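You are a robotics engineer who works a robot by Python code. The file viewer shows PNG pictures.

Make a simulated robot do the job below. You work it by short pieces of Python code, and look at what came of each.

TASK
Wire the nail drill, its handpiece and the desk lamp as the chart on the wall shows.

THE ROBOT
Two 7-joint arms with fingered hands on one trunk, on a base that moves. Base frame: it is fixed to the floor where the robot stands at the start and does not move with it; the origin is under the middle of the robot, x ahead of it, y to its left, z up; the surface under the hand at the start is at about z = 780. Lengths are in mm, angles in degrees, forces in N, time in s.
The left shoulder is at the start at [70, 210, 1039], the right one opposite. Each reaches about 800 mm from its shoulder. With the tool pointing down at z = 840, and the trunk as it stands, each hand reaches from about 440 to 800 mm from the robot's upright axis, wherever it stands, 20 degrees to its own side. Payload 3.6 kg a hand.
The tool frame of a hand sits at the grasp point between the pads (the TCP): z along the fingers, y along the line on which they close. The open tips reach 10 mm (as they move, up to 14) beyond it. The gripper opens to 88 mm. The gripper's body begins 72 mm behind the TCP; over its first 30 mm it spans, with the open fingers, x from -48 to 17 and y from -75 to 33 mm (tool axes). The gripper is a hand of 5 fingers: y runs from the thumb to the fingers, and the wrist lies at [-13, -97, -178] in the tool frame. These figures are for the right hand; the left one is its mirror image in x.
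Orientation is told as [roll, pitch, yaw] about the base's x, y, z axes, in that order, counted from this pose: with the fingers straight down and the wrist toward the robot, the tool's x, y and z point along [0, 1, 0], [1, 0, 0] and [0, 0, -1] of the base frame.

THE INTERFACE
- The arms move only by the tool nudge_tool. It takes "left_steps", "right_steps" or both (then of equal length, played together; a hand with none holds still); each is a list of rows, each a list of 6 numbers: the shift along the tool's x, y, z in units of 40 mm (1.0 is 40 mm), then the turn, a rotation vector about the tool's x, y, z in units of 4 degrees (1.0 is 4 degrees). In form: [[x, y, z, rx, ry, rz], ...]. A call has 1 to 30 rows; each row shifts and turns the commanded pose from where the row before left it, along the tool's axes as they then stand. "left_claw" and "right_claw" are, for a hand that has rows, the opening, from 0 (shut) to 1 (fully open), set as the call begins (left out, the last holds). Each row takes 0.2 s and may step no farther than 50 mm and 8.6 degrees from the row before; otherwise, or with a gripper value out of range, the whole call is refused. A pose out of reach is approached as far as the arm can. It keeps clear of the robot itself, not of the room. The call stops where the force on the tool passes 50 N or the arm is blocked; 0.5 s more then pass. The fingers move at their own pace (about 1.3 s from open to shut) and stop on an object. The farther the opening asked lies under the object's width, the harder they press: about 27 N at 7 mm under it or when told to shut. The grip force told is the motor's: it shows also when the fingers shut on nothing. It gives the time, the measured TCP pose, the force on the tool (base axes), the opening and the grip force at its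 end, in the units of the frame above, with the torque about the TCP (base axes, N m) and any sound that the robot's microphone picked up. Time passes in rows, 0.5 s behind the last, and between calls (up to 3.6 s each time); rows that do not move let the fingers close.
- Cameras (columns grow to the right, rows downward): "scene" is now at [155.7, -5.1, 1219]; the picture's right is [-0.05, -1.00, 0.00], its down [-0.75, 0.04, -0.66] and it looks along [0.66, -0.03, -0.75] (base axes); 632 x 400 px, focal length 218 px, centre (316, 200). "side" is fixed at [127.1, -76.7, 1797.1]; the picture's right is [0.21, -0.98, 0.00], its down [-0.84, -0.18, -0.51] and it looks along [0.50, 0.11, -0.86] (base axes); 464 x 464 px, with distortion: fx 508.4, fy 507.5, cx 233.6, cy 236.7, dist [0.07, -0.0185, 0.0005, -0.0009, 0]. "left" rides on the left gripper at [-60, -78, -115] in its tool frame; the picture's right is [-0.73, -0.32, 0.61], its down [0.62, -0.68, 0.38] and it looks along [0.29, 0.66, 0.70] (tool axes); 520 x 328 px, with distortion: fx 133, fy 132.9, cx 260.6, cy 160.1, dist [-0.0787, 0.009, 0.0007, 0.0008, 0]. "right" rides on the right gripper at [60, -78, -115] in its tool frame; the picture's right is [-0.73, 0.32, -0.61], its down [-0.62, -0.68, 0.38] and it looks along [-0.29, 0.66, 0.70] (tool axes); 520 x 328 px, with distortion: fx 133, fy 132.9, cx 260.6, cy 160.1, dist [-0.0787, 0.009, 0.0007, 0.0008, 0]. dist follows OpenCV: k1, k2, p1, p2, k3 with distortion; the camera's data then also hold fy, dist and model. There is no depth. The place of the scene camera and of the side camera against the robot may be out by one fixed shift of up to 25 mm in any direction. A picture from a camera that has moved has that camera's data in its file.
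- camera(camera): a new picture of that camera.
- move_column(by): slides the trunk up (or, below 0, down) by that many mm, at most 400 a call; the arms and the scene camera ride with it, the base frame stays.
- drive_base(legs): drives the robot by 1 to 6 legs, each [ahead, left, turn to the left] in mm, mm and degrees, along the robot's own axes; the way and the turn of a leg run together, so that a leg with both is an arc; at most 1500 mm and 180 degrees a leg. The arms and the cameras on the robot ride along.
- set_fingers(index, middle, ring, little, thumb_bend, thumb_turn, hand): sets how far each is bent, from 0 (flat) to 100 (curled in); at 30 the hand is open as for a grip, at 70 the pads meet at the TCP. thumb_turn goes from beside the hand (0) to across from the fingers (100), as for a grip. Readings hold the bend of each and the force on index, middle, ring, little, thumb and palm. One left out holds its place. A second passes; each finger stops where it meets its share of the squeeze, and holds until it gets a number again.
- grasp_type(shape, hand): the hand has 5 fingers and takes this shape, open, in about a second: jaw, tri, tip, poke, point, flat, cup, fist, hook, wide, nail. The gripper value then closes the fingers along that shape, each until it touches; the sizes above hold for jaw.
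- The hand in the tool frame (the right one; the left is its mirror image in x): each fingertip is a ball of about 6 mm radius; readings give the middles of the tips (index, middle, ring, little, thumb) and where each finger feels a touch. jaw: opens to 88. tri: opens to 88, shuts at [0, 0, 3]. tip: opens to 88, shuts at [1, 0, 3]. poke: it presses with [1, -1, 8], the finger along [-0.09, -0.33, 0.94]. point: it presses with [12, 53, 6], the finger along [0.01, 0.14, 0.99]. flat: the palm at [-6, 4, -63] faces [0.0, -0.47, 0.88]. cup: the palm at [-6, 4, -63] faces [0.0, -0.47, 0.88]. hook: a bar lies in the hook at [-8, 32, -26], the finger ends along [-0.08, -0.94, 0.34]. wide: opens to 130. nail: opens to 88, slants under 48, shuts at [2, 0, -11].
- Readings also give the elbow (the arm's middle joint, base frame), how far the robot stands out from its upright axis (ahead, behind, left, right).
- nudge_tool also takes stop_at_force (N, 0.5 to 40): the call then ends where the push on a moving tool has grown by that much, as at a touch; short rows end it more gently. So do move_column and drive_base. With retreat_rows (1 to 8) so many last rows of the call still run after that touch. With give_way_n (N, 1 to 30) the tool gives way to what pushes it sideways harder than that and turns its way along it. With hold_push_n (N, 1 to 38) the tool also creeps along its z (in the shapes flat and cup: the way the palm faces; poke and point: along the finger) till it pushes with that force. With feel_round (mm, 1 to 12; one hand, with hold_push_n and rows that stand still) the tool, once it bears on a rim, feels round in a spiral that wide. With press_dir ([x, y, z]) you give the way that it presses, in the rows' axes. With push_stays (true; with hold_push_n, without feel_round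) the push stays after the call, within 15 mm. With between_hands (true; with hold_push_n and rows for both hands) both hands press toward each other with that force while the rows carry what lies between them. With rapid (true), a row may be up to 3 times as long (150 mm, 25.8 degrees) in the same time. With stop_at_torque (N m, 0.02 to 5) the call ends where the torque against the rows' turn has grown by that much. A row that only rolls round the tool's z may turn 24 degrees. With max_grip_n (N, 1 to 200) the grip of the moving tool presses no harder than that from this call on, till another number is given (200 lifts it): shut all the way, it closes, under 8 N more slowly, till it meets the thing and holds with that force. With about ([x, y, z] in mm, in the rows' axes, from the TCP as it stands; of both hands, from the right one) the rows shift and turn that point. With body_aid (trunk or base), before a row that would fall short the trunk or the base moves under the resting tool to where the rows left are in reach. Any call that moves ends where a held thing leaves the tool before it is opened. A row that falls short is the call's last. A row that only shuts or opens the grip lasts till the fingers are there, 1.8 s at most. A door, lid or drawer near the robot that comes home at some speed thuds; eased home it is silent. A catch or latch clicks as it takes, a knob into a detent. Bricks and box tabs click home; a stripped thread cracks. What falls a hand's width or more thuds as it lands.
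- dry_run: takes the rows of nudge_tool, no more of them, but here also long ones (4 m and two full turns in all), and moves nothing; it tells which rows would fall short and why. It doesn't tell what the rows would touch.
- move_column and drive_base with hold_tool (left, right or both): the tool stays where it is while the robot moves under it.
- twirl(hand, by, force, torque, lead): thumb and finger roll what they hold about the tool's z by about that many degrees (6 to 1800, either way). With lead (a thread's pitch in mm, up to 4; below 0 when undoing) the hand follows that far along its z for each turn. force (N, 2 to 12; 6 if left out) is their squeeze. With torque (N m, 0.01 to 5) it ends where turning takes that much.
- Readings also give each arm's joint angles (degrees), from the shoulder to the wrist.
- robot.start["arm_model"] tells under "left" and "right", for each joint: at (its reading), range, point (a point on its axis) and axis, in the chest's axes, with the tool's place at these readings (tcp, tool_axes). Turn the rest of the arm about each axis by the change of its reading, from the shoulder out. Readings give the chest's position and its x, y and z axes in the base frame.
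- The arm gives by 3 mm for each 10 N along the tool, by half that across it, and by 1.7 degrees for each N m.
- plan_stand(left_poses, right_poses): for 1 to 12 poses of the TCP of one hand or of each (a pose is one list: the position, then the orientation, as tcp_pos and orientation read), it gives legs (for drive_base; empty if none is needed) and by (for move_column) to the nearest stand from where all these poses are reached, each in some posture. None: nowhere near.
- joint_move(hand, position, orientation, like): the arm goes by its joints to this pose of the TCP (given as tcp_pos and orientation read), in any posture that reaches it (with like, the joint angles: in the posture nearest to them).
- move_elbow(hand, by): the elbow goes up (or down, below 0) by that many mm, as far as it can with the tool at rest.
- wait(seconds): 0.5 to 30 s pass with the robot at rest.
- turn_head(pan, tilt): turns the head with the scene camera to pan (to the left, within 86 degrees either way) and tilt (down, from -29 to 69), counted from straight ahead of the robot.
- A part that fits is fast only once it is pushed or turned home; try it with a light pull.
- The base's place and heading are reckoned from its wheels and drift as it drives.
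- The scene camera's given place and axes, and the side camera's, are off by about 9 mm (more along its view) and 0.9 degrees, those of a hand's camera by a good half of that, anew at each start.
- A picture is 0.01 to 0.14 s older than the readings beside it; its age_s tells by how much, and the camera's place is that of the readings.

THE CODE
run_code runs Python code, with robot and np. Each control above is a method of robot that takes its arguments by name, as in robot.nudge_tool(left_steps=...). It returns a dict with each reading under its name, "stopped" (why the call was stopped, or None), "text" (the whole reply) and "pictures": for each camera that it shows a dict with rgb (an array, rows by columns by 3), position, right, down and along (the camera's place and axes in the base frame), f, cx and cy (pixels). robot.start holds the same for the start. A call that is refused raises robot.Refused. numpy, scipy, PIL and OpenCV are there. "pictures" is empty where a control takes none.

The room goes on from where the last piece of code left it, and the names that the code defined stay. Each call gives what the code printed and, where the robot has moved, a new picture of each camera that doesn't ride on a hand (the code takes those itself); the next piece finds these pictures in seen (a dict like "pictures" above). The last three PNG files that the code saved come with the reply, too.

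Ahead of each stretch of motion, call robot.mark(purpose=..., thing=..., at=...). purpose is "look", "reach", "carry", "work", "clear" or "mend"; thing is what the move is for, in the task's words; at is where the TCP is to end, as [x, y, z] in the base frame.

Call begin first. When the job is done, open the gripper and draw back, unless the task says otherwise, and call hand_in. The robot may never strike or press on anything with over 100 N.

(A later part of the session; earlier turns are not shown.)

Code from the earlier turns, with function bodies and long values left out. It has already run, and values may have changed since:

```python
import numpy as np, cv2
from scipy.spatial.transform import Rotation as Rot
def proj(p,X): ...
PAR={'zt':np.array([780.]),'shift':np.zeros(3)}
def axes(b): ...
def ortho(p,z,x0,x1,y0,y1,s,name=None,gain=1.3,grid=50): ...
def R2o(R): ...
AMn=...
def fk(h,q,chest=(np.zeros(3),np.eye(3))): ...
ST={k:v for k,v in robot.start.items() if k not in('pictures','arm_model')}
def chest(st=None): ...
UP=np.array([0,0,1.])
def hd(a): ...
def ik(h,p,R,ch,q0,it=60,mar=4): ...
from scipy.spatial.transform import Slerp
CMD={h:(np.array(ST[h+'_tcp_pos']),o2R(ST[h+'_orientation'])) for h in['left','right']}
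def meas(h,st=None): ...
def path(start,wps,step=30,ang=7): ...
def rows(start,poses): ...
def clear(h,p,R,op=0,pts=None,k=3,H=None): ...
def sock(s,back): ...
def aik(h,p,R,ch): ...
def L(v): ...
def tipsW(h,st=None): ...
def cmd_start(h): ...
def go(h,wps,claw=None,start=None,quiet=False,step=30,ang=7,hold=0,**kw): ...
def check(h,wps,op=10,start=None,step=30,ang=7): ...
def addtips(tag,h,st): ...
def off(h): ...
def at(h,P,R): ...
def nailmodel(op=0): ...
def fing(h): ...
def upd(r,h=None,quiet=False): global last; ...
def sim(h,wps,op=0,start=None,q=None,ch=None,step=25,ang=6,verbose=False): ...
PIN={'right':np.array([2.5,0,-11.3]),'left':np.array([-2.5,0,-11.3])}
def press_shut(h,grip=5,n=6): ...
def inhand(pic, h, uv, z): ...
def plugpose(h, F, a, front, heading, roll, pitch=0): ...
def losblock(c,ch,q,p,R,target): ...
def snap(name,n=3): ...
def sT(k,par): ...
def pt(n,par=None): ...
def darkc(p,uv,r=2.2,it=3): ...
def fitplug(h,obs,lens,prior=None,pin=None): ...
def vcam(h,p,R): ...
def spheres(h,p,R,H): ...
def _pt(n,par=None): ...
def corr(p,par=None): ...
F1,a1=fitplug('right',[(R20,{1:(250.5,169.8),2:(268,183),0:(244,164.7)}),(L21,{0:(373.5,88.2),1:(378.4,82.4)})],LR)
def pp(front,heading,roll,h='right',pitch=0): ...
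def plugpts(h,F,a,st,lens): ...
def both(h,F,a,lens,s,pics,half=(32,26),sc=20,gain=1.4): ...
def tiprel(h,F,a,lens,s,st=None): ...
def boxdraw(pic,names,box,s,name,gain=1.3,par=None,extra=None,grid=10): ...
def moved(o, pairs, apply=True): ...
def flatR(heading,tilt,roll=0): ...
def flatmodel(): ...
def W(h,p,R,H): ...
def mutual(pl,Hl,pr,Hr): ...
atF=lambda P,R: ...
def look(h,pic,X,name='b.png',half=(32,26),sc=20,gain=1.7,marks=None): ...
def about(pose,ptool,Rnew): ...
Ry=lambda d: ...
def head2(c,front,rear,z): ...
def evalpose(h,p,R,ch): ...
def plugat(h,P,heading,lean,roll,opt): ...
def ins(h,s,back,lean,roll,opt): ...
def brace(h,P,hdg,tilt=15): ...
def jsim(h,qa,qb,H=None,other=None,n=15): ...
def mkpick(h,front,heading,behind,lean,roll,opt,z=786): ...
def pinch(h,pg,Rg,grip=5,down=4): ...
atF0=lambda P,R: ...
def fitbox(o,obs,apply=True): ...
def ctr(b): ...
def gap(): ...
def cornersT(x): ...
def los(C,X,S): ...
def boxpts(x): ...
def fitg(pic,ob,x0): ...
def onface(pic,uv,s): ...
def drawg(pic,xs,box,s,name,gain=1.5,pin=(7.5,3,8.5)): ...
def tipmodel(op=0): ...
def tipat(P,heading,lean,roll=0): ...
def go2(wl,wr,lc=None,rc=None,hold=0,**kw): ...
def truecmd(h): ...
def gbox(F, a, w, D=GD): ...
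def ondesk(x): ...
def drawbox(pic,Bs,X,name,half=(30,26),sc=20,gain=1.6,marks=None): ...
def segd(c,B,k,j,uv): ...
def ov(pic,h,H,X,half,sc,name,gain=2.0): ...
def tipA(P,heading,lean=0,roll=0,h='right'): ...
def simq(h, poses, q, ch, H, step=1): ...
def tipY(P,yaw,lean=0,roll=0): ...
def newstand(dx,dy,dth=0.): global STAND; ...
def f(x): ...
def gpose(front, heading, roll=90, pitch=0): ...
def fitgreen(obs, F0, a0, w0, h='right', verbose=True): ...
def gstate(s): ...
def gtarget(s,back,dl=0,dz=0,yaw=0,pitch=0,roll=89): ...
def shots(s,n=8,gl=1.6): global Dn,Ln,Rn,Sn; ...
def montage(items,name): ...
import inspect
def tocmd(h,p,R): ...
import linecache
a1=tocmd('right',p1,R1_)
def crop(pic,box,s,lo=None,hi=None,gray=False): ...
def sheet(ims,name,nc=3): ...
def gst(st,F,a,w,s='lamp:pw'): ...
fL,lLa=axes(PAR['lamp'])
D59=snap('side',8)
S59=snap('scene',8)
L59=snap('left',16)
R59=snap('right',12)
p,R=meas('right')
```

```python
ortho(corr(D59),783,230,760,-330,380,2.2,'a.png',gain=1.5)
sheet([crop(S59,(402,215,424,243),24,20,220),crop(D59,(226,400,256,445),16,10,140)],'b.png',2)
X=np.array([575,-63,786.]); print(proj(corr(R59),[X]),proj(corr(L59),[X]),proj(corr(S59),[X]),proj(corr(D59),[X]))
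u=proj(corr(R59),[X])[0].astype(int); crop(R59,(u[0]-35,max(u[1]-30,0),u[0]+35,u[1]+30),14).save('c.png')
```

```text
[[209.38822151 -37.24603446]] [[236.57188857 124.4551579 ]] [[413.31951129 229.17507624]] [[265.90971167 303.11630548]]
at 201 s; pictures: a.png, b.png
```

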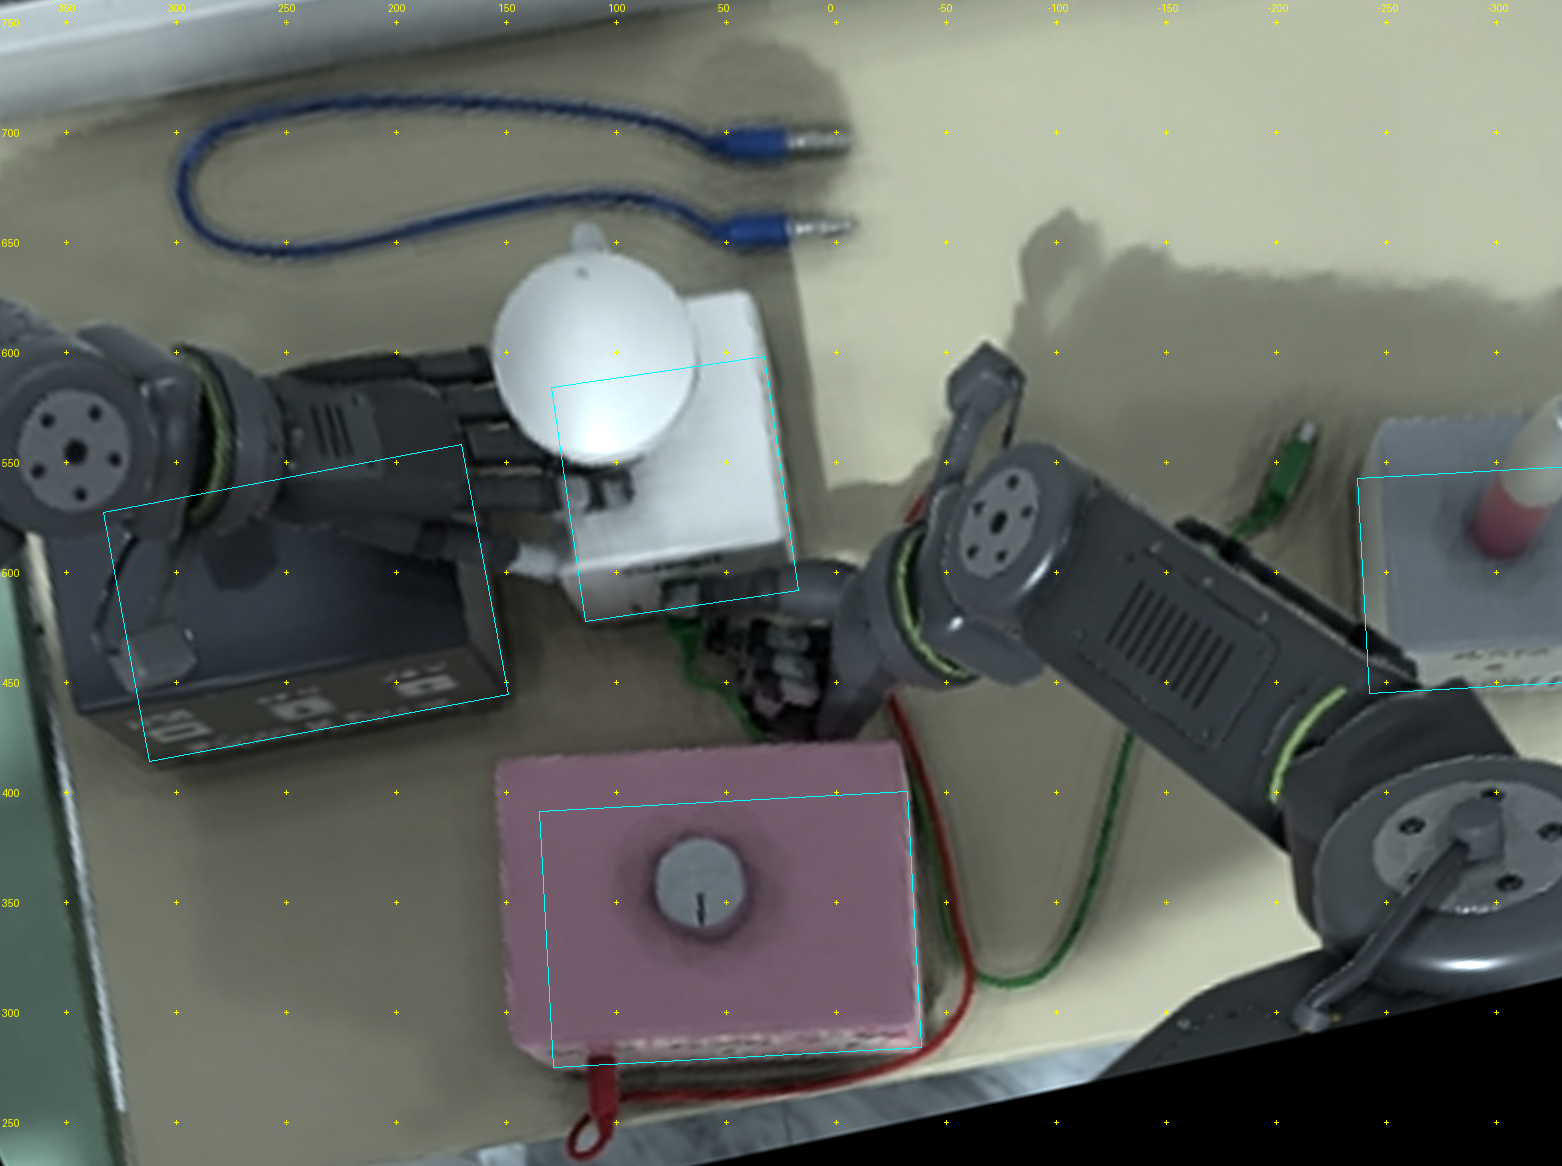

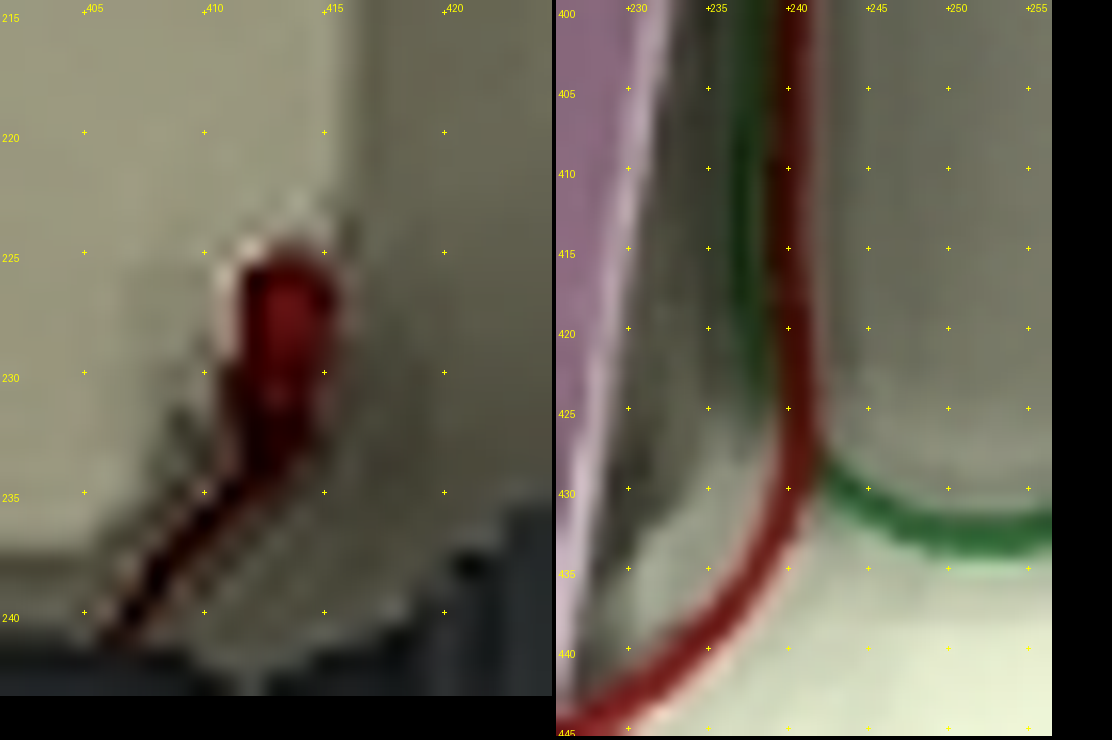

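```python
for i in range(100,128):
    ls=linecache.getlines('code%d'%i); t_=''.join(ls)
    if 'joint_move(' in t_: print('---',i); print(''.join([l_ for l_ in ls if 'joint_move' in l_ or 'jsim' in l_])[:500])
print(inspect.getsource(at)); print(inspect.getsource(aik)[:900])
fr,re=head2(corr(S59),(413.5,225.3),(412.7,231.8),785.5)
ch=chest(); print(ch[0].round())
for lean in (24,35,40):
    p,R=mkpick('right',fr,-15,15,lean,0,'B'); sc,d=evalpose('right',p,R,ch); print('pick',lean,sc.round().tolist(),clear('right',p,R,H=nailmodel(4)))
for lean in (35,42):
  for roll in (25,35,45):
    for back in (28,15):
        p,R=ins('right','pack:24',back,lean,roll,'B'); sc,d=evalpose('right',p,R,ch); print(lean,roll,back,sc.round().tolist(),clear('right',p,R,H=nailmodel(-2)))
print({h:(np.round(meas(h)[0],1),R2o(meas(h)[1]).round(1)) for h in('left','right')}, ST['left_joint angles'])
```

```text
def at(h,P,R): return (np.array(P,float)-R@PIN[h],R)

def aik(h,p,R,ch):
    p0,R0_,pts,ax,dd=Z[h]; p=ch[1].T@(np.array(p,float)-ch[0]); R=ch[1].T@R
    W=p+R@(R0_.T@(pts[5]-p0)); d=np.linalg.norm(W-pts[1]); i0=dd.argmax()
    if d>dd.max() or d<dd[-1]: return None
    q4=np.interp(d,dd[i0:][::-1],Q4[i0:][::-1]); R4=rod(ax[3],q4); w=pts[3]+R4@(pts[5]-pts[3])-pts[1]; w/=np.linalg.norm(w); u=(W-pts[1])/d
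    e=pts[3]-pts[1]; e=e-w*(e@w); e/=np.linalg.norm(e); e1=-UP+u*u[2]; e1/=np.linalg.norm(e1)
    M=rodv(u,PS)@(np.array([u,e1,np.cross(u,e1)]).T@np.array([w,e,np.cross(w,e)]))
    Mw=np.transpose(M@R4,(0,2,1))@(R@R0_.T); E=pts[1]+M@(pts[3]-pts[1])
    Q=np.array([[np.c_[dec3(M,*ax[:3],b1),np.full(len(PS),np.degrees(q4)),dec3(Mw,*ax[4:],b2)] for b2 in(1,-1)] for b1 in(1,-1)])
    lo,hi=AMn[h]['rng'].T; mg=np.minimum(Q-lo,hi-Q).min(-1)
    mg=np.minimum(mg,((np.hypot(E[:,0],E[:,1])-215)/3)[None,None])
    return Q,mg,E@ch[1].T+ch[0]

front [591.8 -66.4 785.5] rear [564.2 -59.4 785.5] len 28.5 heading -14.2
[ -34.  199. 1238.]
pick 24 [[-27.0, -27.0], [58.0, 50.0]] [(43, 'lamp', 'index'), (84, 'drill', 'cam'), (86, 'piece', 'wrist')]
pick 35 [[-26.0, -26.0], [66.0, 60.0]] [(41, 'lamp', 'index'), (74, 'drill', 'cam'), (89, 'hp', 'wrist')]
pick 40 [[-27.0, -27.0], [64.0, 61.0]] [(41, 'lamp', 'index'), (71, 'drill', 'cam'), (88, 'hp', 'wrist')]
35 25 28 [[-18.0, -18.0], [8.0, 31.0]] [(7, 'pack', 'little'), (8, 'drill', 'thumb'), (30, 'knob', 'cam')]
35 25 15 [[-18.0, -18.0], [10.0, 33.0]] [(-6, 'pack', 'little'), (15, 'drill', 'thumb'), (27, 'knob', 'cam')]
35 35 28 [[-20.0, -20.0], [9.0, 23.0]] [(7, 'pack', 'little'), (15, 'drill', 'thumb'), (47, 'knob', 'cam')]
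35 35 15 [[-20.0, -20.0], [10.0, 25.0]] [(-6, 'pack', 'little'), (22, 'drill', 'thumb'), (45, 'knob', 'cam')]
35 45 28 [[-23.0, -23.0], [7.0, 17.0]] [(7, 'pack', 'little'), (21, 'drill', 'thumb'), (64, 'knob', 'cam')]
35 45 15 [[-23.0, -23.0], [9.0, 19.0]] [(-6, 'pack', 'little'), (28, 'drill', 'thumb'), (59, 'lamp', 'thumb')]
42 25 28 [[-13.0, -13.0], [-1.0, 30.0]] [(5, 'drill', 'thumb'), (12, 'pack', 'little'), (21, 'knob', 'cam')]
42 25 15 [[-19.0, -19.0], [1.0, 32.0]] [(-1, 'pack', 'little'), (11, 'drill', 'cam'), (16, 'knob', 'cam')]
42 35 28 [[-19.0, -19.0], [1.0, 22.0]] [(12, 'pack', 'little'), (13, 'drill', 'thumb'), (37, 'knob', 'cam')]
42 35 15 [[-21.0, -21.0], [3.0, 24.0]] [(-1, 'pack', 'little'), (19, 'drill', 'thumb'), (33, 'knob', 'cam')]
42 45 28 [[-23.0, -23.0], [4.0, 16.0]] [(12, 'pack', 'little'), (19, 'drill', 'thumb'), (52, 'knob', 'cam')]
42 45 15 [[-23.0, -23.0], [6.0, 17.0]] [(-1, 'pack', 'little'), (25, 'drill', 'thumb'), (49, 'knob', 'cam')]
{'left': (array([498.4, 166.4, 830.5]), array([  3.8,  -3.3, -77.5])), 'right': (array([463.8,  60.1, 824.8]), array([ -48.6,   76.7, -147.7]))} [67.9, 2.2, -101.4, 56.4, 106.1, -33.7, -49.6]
at 201 s; pictures: none, as the robot has not moved
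```

```python
for k in ('R10','R14','R17','R18','R22','R23','R24','R25','R29','R37','R38','R39'):
    p,R=meas('right',globals()[k]['st']); y=R[:,1]; a=np.cross(y,UP); a/=np.linalg.norm(a); T=tipsW('right') 
    F_=np.array(globals()[k]['st']['right_fingertips']); tips=p+F_@R.T
    print(k,'head',round(np.degrees(np.arctan2(a[1],a[0]))),'lean',round(np.degrees(np.arcsin(R[:,2]@a))),'roll',round(np.degrees(np.arcsin(-y[2]))),'tips z',tips[[0,4],2].round(1),'little',F_[3].round(0),globals()[k]['st']['right_finger forces'])
print(F1.round(1),a1.round(2),PIN)
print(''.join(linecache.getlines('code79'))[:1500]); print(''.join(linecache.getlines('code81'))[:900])
```

```text
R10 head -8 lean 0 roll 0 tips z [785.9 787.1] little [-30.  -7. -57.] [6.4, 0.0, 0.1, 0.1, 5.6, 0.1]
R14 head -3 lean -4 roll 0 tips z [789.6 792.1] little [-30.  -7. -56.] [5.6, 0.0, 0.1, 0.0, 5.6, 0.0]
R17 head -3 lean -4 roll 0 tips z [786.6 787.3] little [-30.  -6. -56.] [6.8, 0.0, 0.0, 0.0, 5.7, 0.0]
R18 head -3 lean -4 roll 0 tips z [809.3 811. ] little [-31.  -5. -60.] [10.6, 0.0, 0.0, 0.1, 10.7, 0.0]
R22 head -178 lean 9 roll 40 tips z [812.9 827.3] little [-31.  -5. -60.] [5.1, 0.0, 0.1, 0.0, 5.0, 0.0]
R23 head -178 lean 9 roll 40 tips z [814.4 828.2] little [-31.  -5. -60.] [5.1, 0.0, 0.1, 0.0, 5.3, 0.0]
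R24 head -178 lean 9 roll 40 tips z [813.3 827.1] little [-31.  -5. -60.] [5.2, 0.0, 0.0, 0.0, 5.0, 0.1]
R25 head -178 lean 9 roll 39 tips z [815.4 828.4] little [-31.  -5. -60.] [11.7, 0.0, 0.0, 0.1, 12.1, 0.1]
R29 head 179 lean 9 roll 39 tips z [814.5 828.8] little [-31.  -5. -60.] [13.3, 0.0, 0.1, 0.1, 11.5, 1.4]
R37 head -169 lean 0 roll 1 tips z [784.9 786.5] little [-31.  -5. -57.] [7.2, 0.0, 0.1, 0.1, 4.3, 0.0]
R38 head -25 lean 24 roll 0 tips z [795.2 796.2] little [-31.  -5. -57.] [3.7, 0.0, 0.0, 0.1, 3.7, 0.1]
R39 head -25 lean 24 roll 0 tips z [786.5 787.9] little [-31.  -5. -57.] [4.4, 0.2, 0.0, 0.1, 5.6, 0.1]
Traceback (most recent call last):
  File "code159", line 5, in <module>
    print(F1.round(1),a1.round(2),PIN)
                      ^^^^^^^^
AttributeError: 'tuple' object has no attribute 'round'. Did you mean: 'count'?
at 201 s; pictures: none, as the robot has not moved
```

```python
for hdg in (-14,-25,-35):
  for lean in (-12,0,8):
    p,R=plugat('right',np.r_[fr[:2],786]-hd(-14)*16,hdg,lean,0,'A'); sc,d=evalpose('right',p,R,ch); print('pickA',hdg,lean,sc.round()[1].tolist(),clear('right',p,R,H=nailmodel(4),k=2))
for lean in (0,8):
  for roll in (0,20,40):
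    for back in (28,16):
        p,R=ins('right','pack:24',back,lean,roll,'A'); sc,d=evalpose('right',p,R,ch); print(lean,roll,back,sc.round()[1].tolist(),clear('right',p,R,H=nailmodel(-2)))
print(AMn['right']['rng'].tolist())
```

```text
pickA -14 -12 [-99.0, -99.0] [(26, 'stem', 'wrist'), (36, 'lamp', 'flange')]
pickA -14 0 [-19.0, -19.0] [(-4, 'stem', 'wrist'), (22, 'head', 'wrist')]
pickA -14 8 [-13.0, -13.0] [(-16, 'stem', 'wrist'), (8, 'head', 'wrist')]
pickA -25 -12 [-99.0, -99.0] [(41, 'lamp', 'flange'), (44, 'stem', 'wrist')]
pickA -25 0 [-99.0, -99.0] [(11, 'stem', 'wrist'), (32, 'lamp', 'flange')]
pickA -25 8 [-22.0, -22.0] [(-10, 'stem', 'wrist'), (21, 'head', 'wrist')]
pickA -35 -12 [-99.0, -99.0] [(46, 'lamp', 'flange'), (62, 'stem', 'wrist')]
pickA -35 0 [-99.0, -99.0] [(27, 'stem', 'wrist'), (34, 'lamp', 'flange')]
pickA -35 8 [-99.0, -99.0] [(4, 'stem', 'wrist'), (26, 'lamp', 'flange')]
0 0 28 [5.0, -5.0] [(3, 'drill', 'ring'), (15, 'pack', 'index'), (58, 'lamp', 'index')]
0 0 16 [5.0, -2.0] [(4, 'pack', 'index'), (10, 'drill', 'ring'), (48, 'lamp', 'index')]
0 20 28 [15.0, 1.0] [(-9, 'drill', 'palm'), (15, 'pack', 'palm'), (50, 'lamp', 'index')]
0 20 16 [15.0, 3.0] [(-8, 'drill', 'palm'), (4, 'pack', 'palm'), (41, 'lamp', 'index')]
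0 40 28 [19.0, 13.0] [(-22, 'drill', 'palm'), (20, 'pack', 'palm'), (31, 'head', 'wrist')]
0 40 16 [14.0, 13.0] [(-10, 'drill', 'palm'), (11, 'pack', 'palm'), (23, 'head', 'wrist')]
8 0 28 [5.0, 1.0] [(2, 'drill', 'ring'), (22, 'pack', 'index'), (60, 'lamp', 'index')]
8 0 16 [5.0, -2.0] [(4, 'drill', 'ring'), (10, 'pack', 'index'), (50, 'lamp', 'index')]
8 20 28 [14.0, 3.0] [(-13, 'drill', 'ring'), (22, 'pack', 'index'), (56, 'lamp', 'index')]
8 20 16 [15.0, 1.0] [(-8, 'drill', 'palm'), (11, 'pack', 'palm'), (46, 'lamp', 'index')]
8 40 28 [26.0, 8.0] [(-23, 'drill', 'palm'), (25, 'pack', 'thumb'), (49, 'head', 'wrist')]
8 40 16 [25.0, 8.0] [(-18, 'drill', 'palm'), (13, 'pack', 'thumb'), (39, 'lamp', 'index')]
[[-66.0, 170.0], [-23.0, 147.0], [-147.0, 147.0], [2.0, 144.0], [-164.0, 164.0], [-81.0, 81.0], [-172.0, 172.0]]
at 201 s; pictures: none, as the robot has not moved
```

```python
pg,Rg=mkpick('right',fr,-14.2,19,40,0,'B'); ph=pg+[0,0,28]
sc,d=evalpose('right',ph,Rg,ch); Q,S_,E=d
for b2 in (0,1):
    i=S_[1,b2].argmax(); print(b2,Q[1,b2,i].round(),S_[1,b2,i].round(),E[i].round())
p0,R0=meas('right')
wps=[(p0-R0[:,2]*25,R0),(np.array([462,-25,836.]),R0),(np.array([485,-85,872.]),R0)]
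q1=sim('right',wps,op=2)
Rv=Rot.from_matrix(Rg@R0.T).as_rotvec(); print(np.degrees(np.linalg.norm(Rv)),Rv/np.linalg.norm(Rv))
print(min(clear('right',p,R,H=tipmodel(3))[0] for p,R in path((p0,R0),wps,8)))
```

```text
0 [ 40.  61. -74.  78. -69.   8.  83.] 66.0 [ 232. -226. 1113.]
1 [ 31.  60. -60.  78.  98. -13. -90.] 66.0 [ 219. -224. 1094.]
sim clearance (0, 'piece', 'wrist', [485.0, -85.0, 872.0]) margin (18, [56.0, 70.0, -94.0, 72.0, 146.0, -56.0, 82.0]) end [ 57.  70. -94.  69. 146. -60.  81.]
151.44996214679654 [ 0.32569098  0.55244841 -0.76728491]
(0, 'piece', 'wrist')
at 201 s; pictures: none, as the robot has not moved
```

```python
def jway(h,qa,qb,pa,pb,n,bump=0,ch=None):
    # orientation from the joints' straight way, position on a straight line with a bump
    ch=chest() if ch is None else ch; out=[]
    for t in np.arange(1,n+1)/n:
        R=fk(h,np.array(qa)*(1-t)+np.array(qb)*t,ch)[1]; out.append((pa*(1-t)+pb*t+np.array(bump)*np.sin(np.pi*t)*(UP if np.ndim(bump)==0 else 1),R))
    return out
ex=[(p0-R0[:,2]*22+UP*1,R0,8,5),(np.array([463,-12,845.]),R0,18,5),(np.array([478,-32,878.]),R0)]
q1=sim('right',ex,op=2)
print(min(clear('right',p,R,H=tipmodel(3))[0]+(p.round().tolist(),) for p,R in path((p0,R0),[(w[0],w[1]) for w in ex],6)))
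qb=ik('right',ph,Rg,ch,[31,60,-60,78,98,-13,-90])[0]
fl=jway('right',q1,qb,ex[-1][0],ph+[0,0,10],24,bump=25)
Rl=ex[-1][1]
q=q1
for p,R in fl:
    q,ok=ik('right',p,R,ch,q); pts=fk('right',q,ch)[2]; print(p.round(),round(np.degrees(Rot.from_matrix(R@Rl.T).magnitude()),1),ok,q.round(),clear('right',p,R,4,pts,2,nailmodel(4))); Rl=R
```

```text
sim clearance (4, 'drill', 'little', [461.0, 39.0, 829.0]) margin (21, [56.0, 68.0, -96.0, 81.0, 143.0, -46.0, 87.0]) end [ 60.  71. -96.  80. 142. -52.  90.]
(4, 'drill', 'little', [461.0, 27.0, 833.0])
[482. -33. 879.] 8.9 True [ 59.  70. -94.  79. 141. -51.  82.] [(49, 'piece', 'wrist'), (50, 'drill', 'little')]
[487. -35. 879.] 8.9 True [ 59.  70. -93.  78. 139. -51.  74.] [(48, 'piece', 'wrist'), (59, 'drill', 'little')]
[491. -36. 880.] 8.9 True [ 59.  70. -92.  77. 138. -50.  66.] [(47, 'piece', 'wrist'), (65, 'lamp', 'index')]
[495. -37. 880.] 8.9 True [ 58.  69. -91.  77. 136. -49.  59.] [(47, 'piece', 'wrist'), (67, 'lamp', 'index')]
[500. -39. 881.] 8.9 True [ 58.  69. -90.  76. 135. -48.  51.] [(48, 'piece', 'wrist'), (69, 'lamp', 'index')]
[504. -40. 880.] 8.9 True [ 58.  68. -89.  76. 133. -47.  44.] [(49, 'piece', 'wrist'), (71, 'lamp', 'index')]
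[508. -41. 880.] 8.9 True [ 58.  68. -87.  75. 132. -46.  36.] [(51, 'piece', 'wrist'), (72, 'lamp', 'index')]
[513. -43. 879.] 8.9 True [ 57.  67. -86.  75. 130. -45.  29.] [(53, 'piece', 'wrist'), (74, 'lamp', 'index')]
[517. -44. 878.] 8.9 True [ 57.  67. -85.  75. 129. -44.  21.] [(56, 'piece', 'wrist'), (75, 'lamp', 'index')]
[521. -45. 877.] 8.9 True [ 57.  67. -84.  75. 127. -43.  14.] [(59, 'piece', 'wrist'), (75, 'lamp', 'index')]
[526. -47. 875.] 8.9 True [ 56.  67. -83.  75. 126. -41.   6.] [(62, 'piece', 'wrist'), (76, 'lamp', 'index')]
[530. -48. 872.] 8.9 True [ 56.  67. -82.  75. 124. -39.  -1.] [(65, 'piece', 'wrist'), (76, 'lamp', 'index')]
[534. -49. 870.] 8.9 True [ 55.  66. -81.  76. 122. -38.  -8.] [(68, 'piece', 'wrist'), (75, 'lamp', 'index')]
[539. -51. 867.] 8.8 True [ 54.  66. -80.  77. 121. -36. -15.] [(72, 'piece', 'wrist'), (74, 'lamp', 'index')]
[543. -52. 863.] 8.8 True [ 53.  66. -79.  77. 119. -33. -23.] [(72, 'lamp', 'index'), (75, 'piece', 'wrist')]
[548. -53. 859.] 8.8 True [ 52.  66. -79.  78. 117. -31. -30.] [(70, 'lamp', 'index'), (78, 'piece', 'wrist')]
[552. -55. 855.] 8.8 True [ 51.  66. -78.  79. 115. -29. -37.] [(67, 'lamp', 'index'), (81, 'piece', 'wrist')]
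[556. -56. 850.] 8.8 True [ 50.  66. -77.  80. 114. -26. -44.] [(64, 'lamp', 'index'), (85, 'piece', 'wrist')]
[561. -57. 845.] 8.8 True [ 49.  66. -76.  80. 112. -23. -51.] [(60, 'lamp', 'index'), (88, 'piece', 'wrist')]
[565. -59. 840.] 8.8 True [ 47.  65. -76.  81. 110. -20. -58.] [(54, 'lamp', 'index'), (79, 'drill', 'cam')]
[569. -60. 834.] 8.7 True [ 46.  65. -75.  81. 108. -17. -65.] [(48, 'lamp', 'index'), (71, 'drill', 'cam')]
[574. -61. 829.] 8.7 True [ 44.  64. -74.  81. 106. -14. -73.] [(43, 'lamp', 'index'), (66, 'drill', 'cam')]
[578. -63. 823.] 8.7 True [ 42.  63. -74.  81. 104. -12. -80.] [(40, 'lamp', 'index'), (67, 'drill', 'cam')]
[582. -64. 817.] 8.7 True [ 40.  63. -72.  80. 102.  -9. -88.] [(39, 'lamp', 'index'), (71, 'drill', 'cam')]
at 201 s; pictures: none, as the robot has not moved
```

```python
fP,lP=axes(PAR['pack']); oP=np.r_[PAR['pack'][:2],0]
print(tipsW('left').round(0).tolist(), ST['left_finger forces'])
Hf=flatmodel() if callable(flatmodel) else flatmodel
pr24=ins('right','pack:24',19,40,30,'B'); pru=gtarget('pack:usb',-9,roll=88)
for (df,dl,hdg,tilt) in ((50,0,-72,28),(50,25,-72,28),(45,45,-72,28),(60,10,-62,28),(60,30,-62,28),(70,20,-55,28),(55,10,-80,24)):
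    P=oP+fP*df+lP*dl+UP*868; pl=brace('left',P,hdg,tilt); sc,d=evalpose('left',*pl,ch); c=vcam('left',*pl)
    A1=W('right',*pr24,nailmodel(-2))[0]; A2=W('right',*pru,tipmodel(-3))[0]; AL=W('left',*pl,{k:v for k,v in Hf.items() if k!='cam'})[0]
    o=[]
    for s_,A in (('pack:24',A1),('pack:usb',A2)):
        X=sock(s_,4); o.append((round(np.linalg.norm(X-c['position'])),proj(c,[X])[0].round().tolist(),los(c['position'],X,AL),round((c['position']-X)@-fP)))
    print((df,dl,hdg),sc.round().max(),clear('left',*pl,H=Hf,k=2),mutual(pl,Hf,pr24,nailmodel(-2)),mutual(pl,Hf,pru,tipmodel(-3)),o)
```

```text
[[505.0, 86.0, 855.0], [525.0, 83.0, 853.0], [541.0, 93.0, 858.0], [554.0, 116.0, 866.0], [473.0, 114.0, 869.0]] [0.4, 17.9, 0.0, 0.0, 0.1, 0.1]
(50, 0, -72) 45.0 [(-1, 'pack', 'middle'), (119, 'drill', 'index')] (38, 'index', 'little') (31, 'thumb', 'thumb') [(258, [268.0, 112.0], 10, 35), (179, [292.0, 154.0], 10, 35)]
(50, 25, -72) 46.0 [(-1, 'pack', 'middle'), (138, 'drill', 'index')] (52, 'index', 'little') (39, 'thumb', 'thumb') [(279, [264.0, 105.0], 10, 35), (194, [285.0, 142.0], 10, 35)]
(45, 45, -72) 45.0 [(-1, 'pack', 'middle'), (153, 'drill', 'index')] (63, 'index', 'little') (37, 'index', 'thumb') [(297, [260.0, 103.0], 10, 40), (209, [278.0, 135.0], 10, 40)]
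(60, 10, -62) 47.0 [(-1, 'pack', 'middle'), (130, 'drill', 'index')] (43, 'thumb', 'little') (34, 'thumb', 'thumb') [(254, [276.0, 104.0], 11, 51), (178, [293.0, 154.0], 11, 51)]
(60, 30, -62) 47.0 [(-1, 'pack', 'middle'), (145, 'drill', 'index')] (60, 'thumb', 'little') (39, 'thumb', 'thumb') [(271, [274.0, 98.0], 11, 51), (189, [289.0, 143.0], 11, 51)]
(70, 20, -55) 47.0 [(-1, 'pack', 'middle'), (139, 'lamp', 'index')] (49, 'thumb', 'little') (38, 'thumb', 'thumb') [(251, [285.0, 98.0], 12, 57), (177, [296.0, 152.0], 12, 57)]
(55, 10, -80) 42.0 [(-1, 'pack', 'middle'), (130, 'lamp', 'middle')] (49, 'index', 'little') (39, 'thumb', 'thumb') [(273, [265.0, 111.0], 7, 7), (184, [293.0, 140.0], 7, 7)]
at 201 s; pictures: none, as the robot has not moved
```

```python
p0,R0=meas('right')
ex=[(p0-fL*0.5,R0),(p0+[1.5,0,0],R0,0.8,5),(np.array([467,37,826.]),R0,9,5),(np.array([472,-8,842.]),R0,17,5),(np.array([480,-32,878.]),R0,22,5)]
print(min(clear('right',p,R,H=tipmodel(3))[0]+(p.round().tolist(),) for p,R in path((p0,R0),[(w[0],w[1]) for w in ex],6)))
robot.mark(purpose='clear',thing='green plug in the lamp',at=[480,-32,878])
r=go('right',ex,claw=0.23,stop_at_force=6)
D60=snap('side',8); S60=snap('scene',8); L60=snap('left',6); R60=snap('right',6)
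ortho(corr(D60),783,230,640,-240,200,3,'a.png',gain=1.5)
sheet([crop(L60,(235,55,315,135),10,5,150),crop(S60,(360,215,440,295),10,5,180)],'b.png',2)
crop(robot.start['pictures']['side'],(40,260,240,370),8).save('c.png')
```

```text
(8, 'drill', 'little', [463.0, 60.0, 825.0])
t 208.1 stopped: None
  right [479.1, -30.8, 876.0] [-48.8, 76.3, -147.8] F [0.6, -0.6, -0.3] T [0.01, -0.01, 0.01] open 20.1 grip 0.1 q [58.0, 71.0, -93.0, 80.0, 141.0, -52.0, 90.0]
  > right joints allow a turn about the tool's z of: [30.0, -50.0]
at 208 s; pictures: scene, side, a.png, b.png, c.png
```

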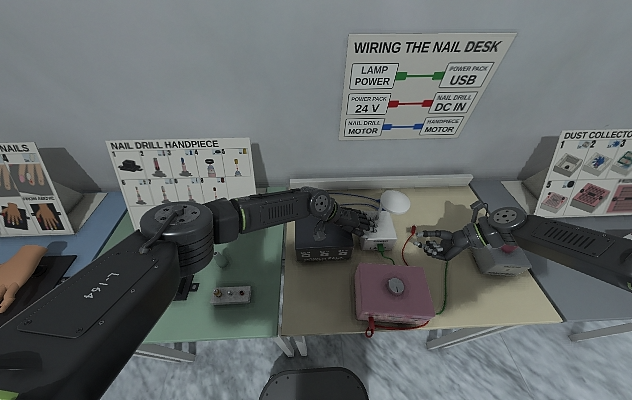

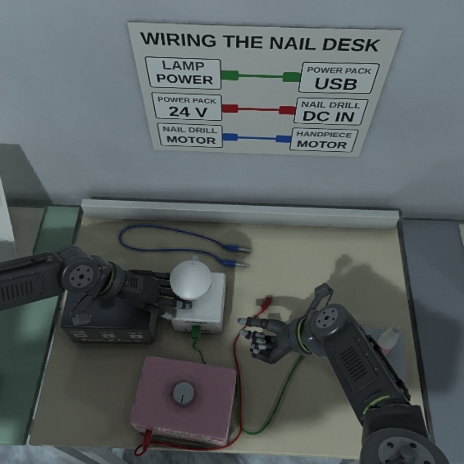

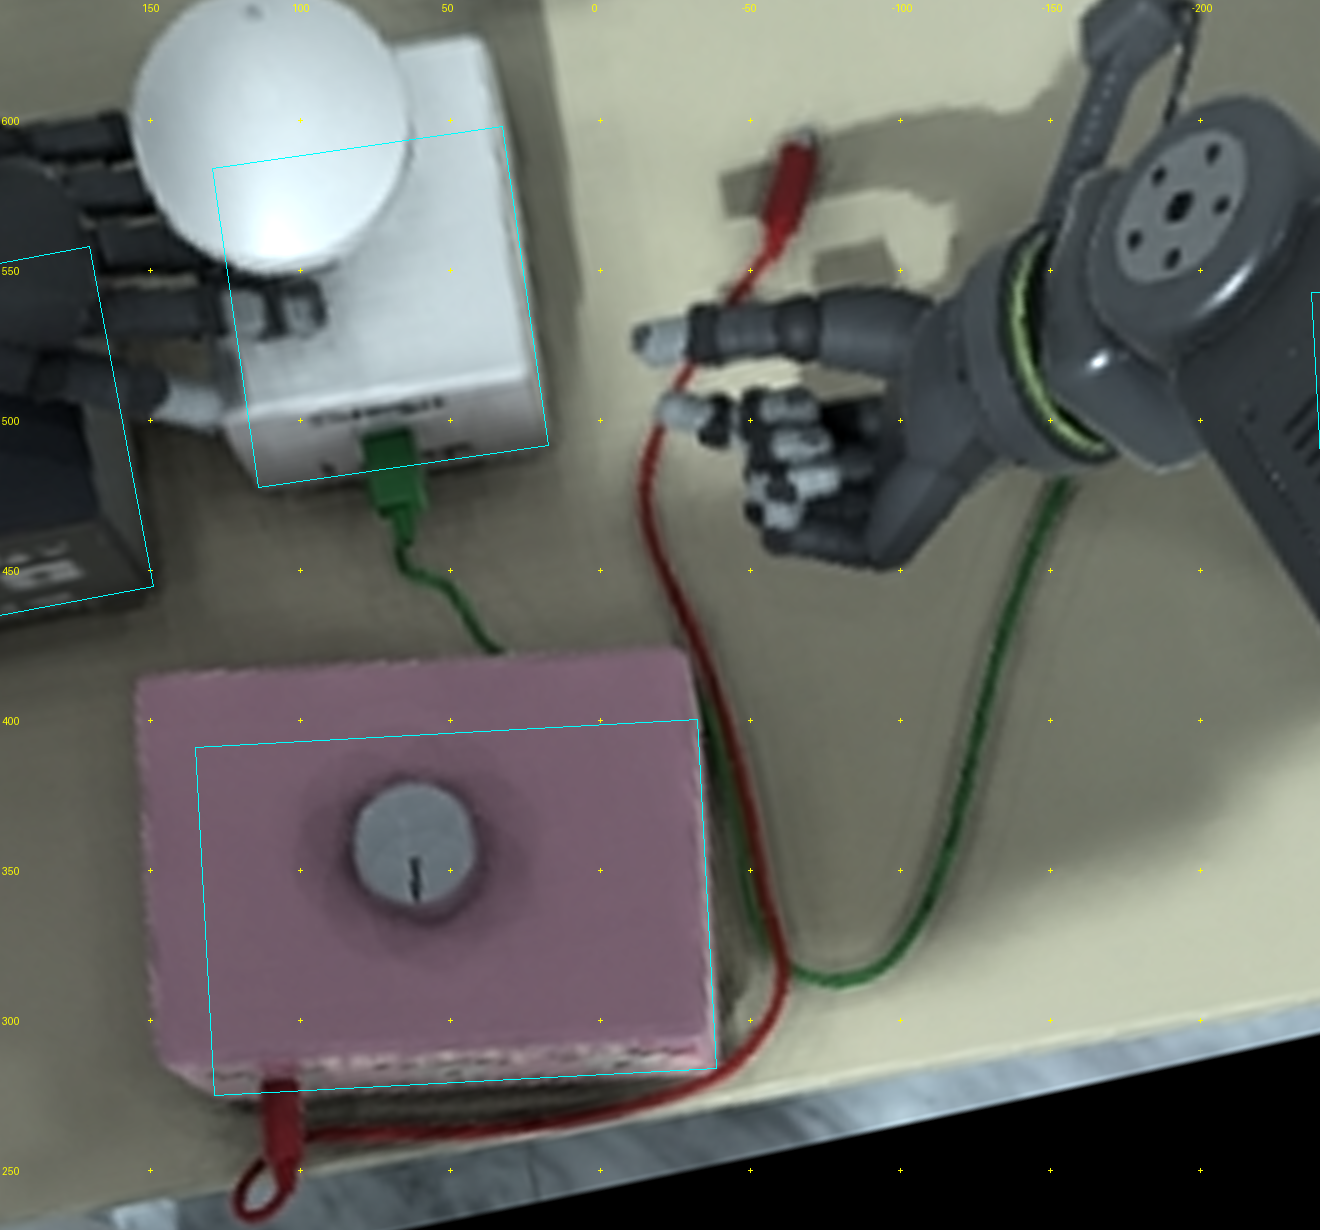

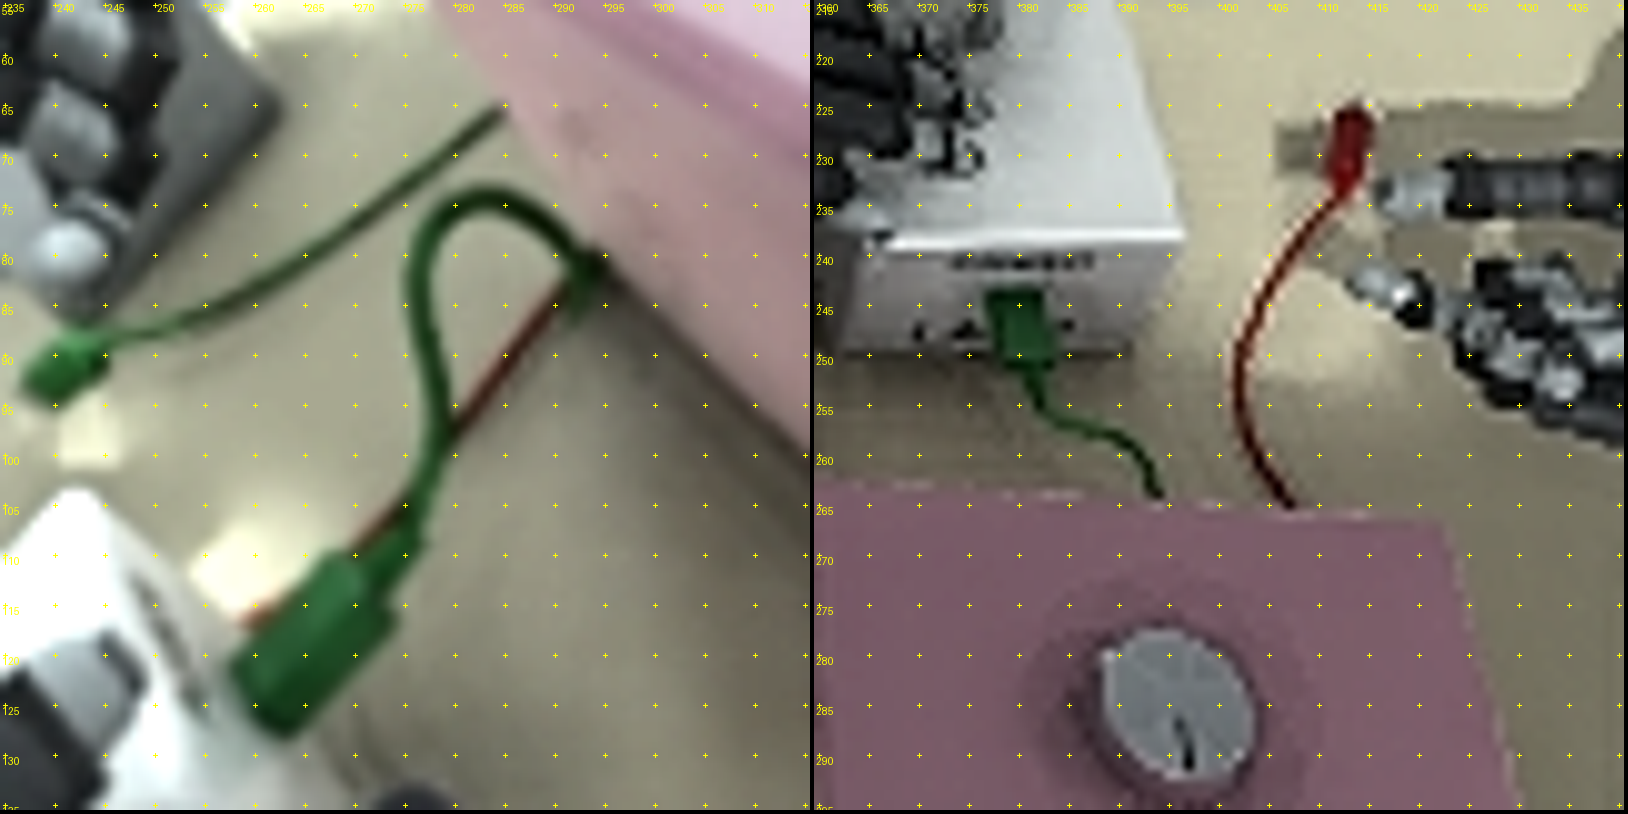

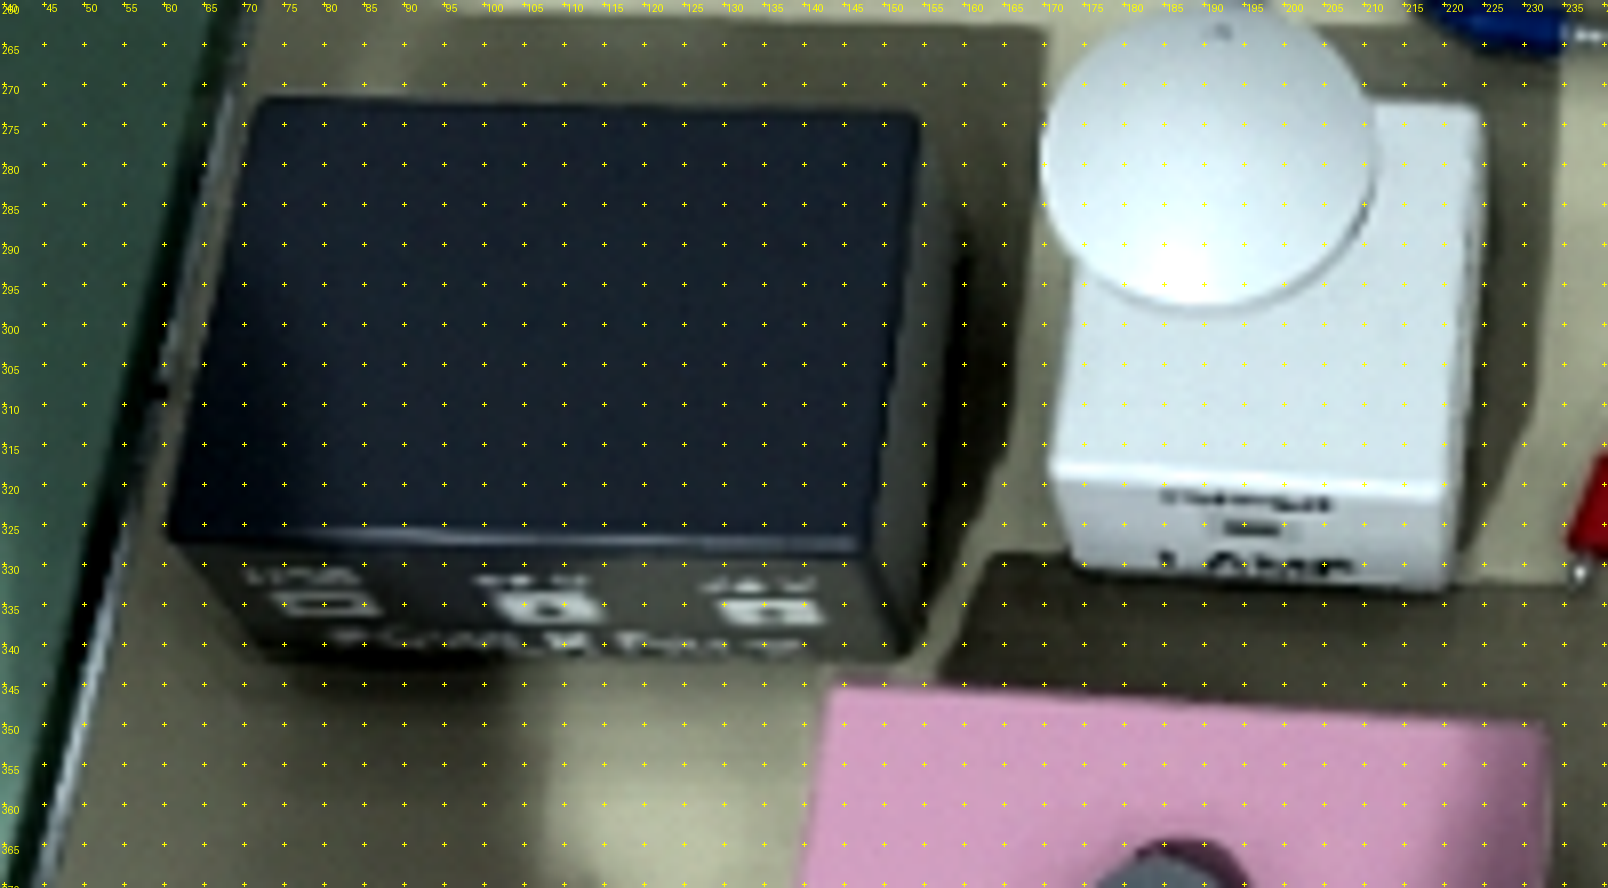

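```python
D60=snap('side',16); S60=snap('scene',16)
X=np.array([578,-63,785.5]); ims=[]
for pic in (D60,S60,R60):
    u=proj(corr(pic),[X])[0].astype(int); print(u)
    if 15<u[1]<300 or pic is not R60: ims.append(crop(pic,(u[0]-13,u[1]-15,u[0]+13,u[1]+15),24))
sheet(ims,'a.png',3)
print(truecmd('left')-meas('left')[0], CMD['left'][0]-meas('left')[0], truecmd('right')-meas('right')[0],CMD['right'][0]-meas('right')[0])
```

```text
[266 301]
[413 228]
[211  83]
[-0.88402888  2.68890192 -9.54176793] [-1.30998445  1.05281835  5.97783916] [ 0.8797288  -0.3952176   1.30511972] [ 0.9 -1.2  2. ]
at 208 s; pictures: scene, side, a.png
```

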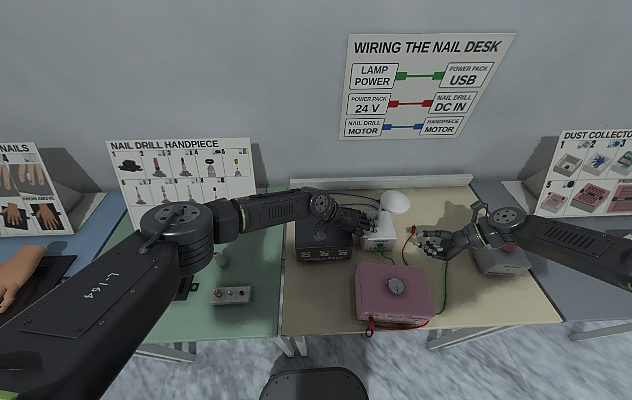

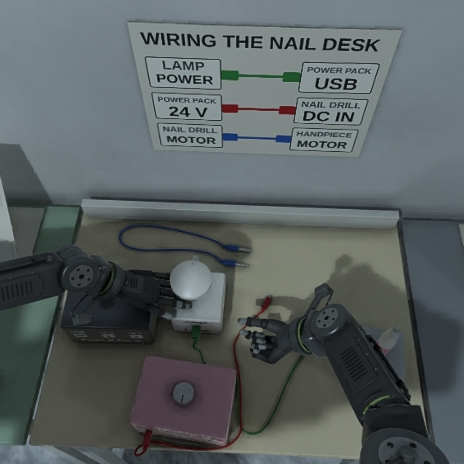

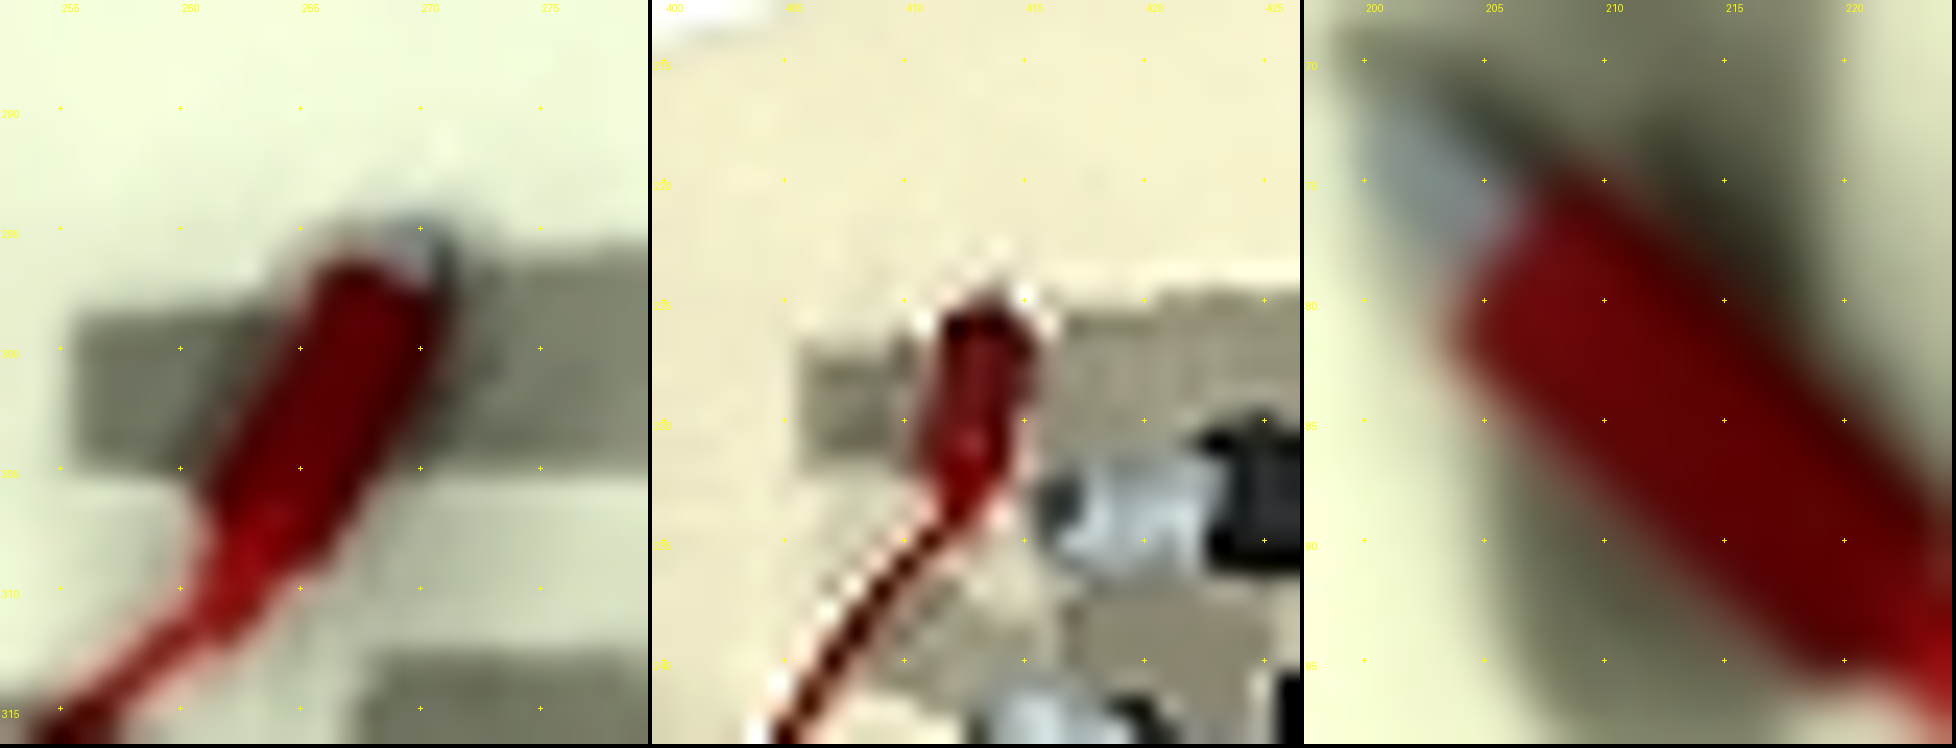

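```python
f1,b1_=head2(corr(D60),(268.5,296.9),(263.3,307.8),785.5); f2,b2_=head2(corr(R60),(206.0,77.7),(222,92.5),785.5)
fr=(f1+f2)/2; hr=-13.5
pg,Rg=mkpick('right',fr,hr,19,40,0,'B'); ph=pg+[0,0,20]
CMD['left']=(truecmd('left'),CMD['left'][1])
PB=oP+fP*60+lP*10; plh=brace('left',PB+UP*874,-62,28)
pl0,Rl0=meas('left')
wl=[(pl0+[0,3,14],Rl0,12,5),(pl0+[-5,50,42],Rl0,14,5),((pl0+[-5,50,42])*0.4+(plh[0]+[0,0,22])*0.6,Slerp([0,1],Rot.from_matrix([Rl0,plh[1]]))(0.6).as_matrix(),12,2),(plh[0],plh[1],10,2)]
print('left',min(clear('left',p,R,H=Hf)[0] for p,R in path((pl0,Rl0),wl)),len(path(CMD['left'],wl)))
q1=np.array(ST['right_joint angles']); qb=ik('right',ph,Rg,ch,[31,60,-60,78,98,-13,-90])[0]
fl=jway('right',q1,qb,CMD['right'][0],ph,26,bump=28); fl[-1]=(ph,Rg)
wr=[(p,R,45,8.55) for p,R in fl]; print(len(path(CMD['right'],wr))); sim('right',wr,op=4)
print(robot.dry_run(right_steps=rows(CMD['right'],path(CMD['right'],wr)))['text'][:300])
```

```text
front [590.6 -65.9 785.5] rear [563.5 -59.5 785.5] len 27.9 heading -13.4
front [586.6 -66.1 785.5] rear [562.5 -59.4 785.5] len 25.0 heading -15.5
left (5, 'pack', 'middle') 19
26
sim clearance (38, 'lamp', 'index', [579.0, -64.0, 799.0]) margin (24, [58.0, 70.0, -92.0, 78.0, 140.0, -52.0, 83.0]) end [ 33.  59. -63.  77. 108. -11. -99.]
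every row is in reach
right fingertips at the last pose, as now bent (base frame): [[584.0, -48.0, 796.0], [559.0, -62.0, 834.0], [564.0, -66.0, 848.0], [568.0, -68.0, 858.0], [576.0, -80.0, 796.0]]
at 208 s; pictures: scene, side
```

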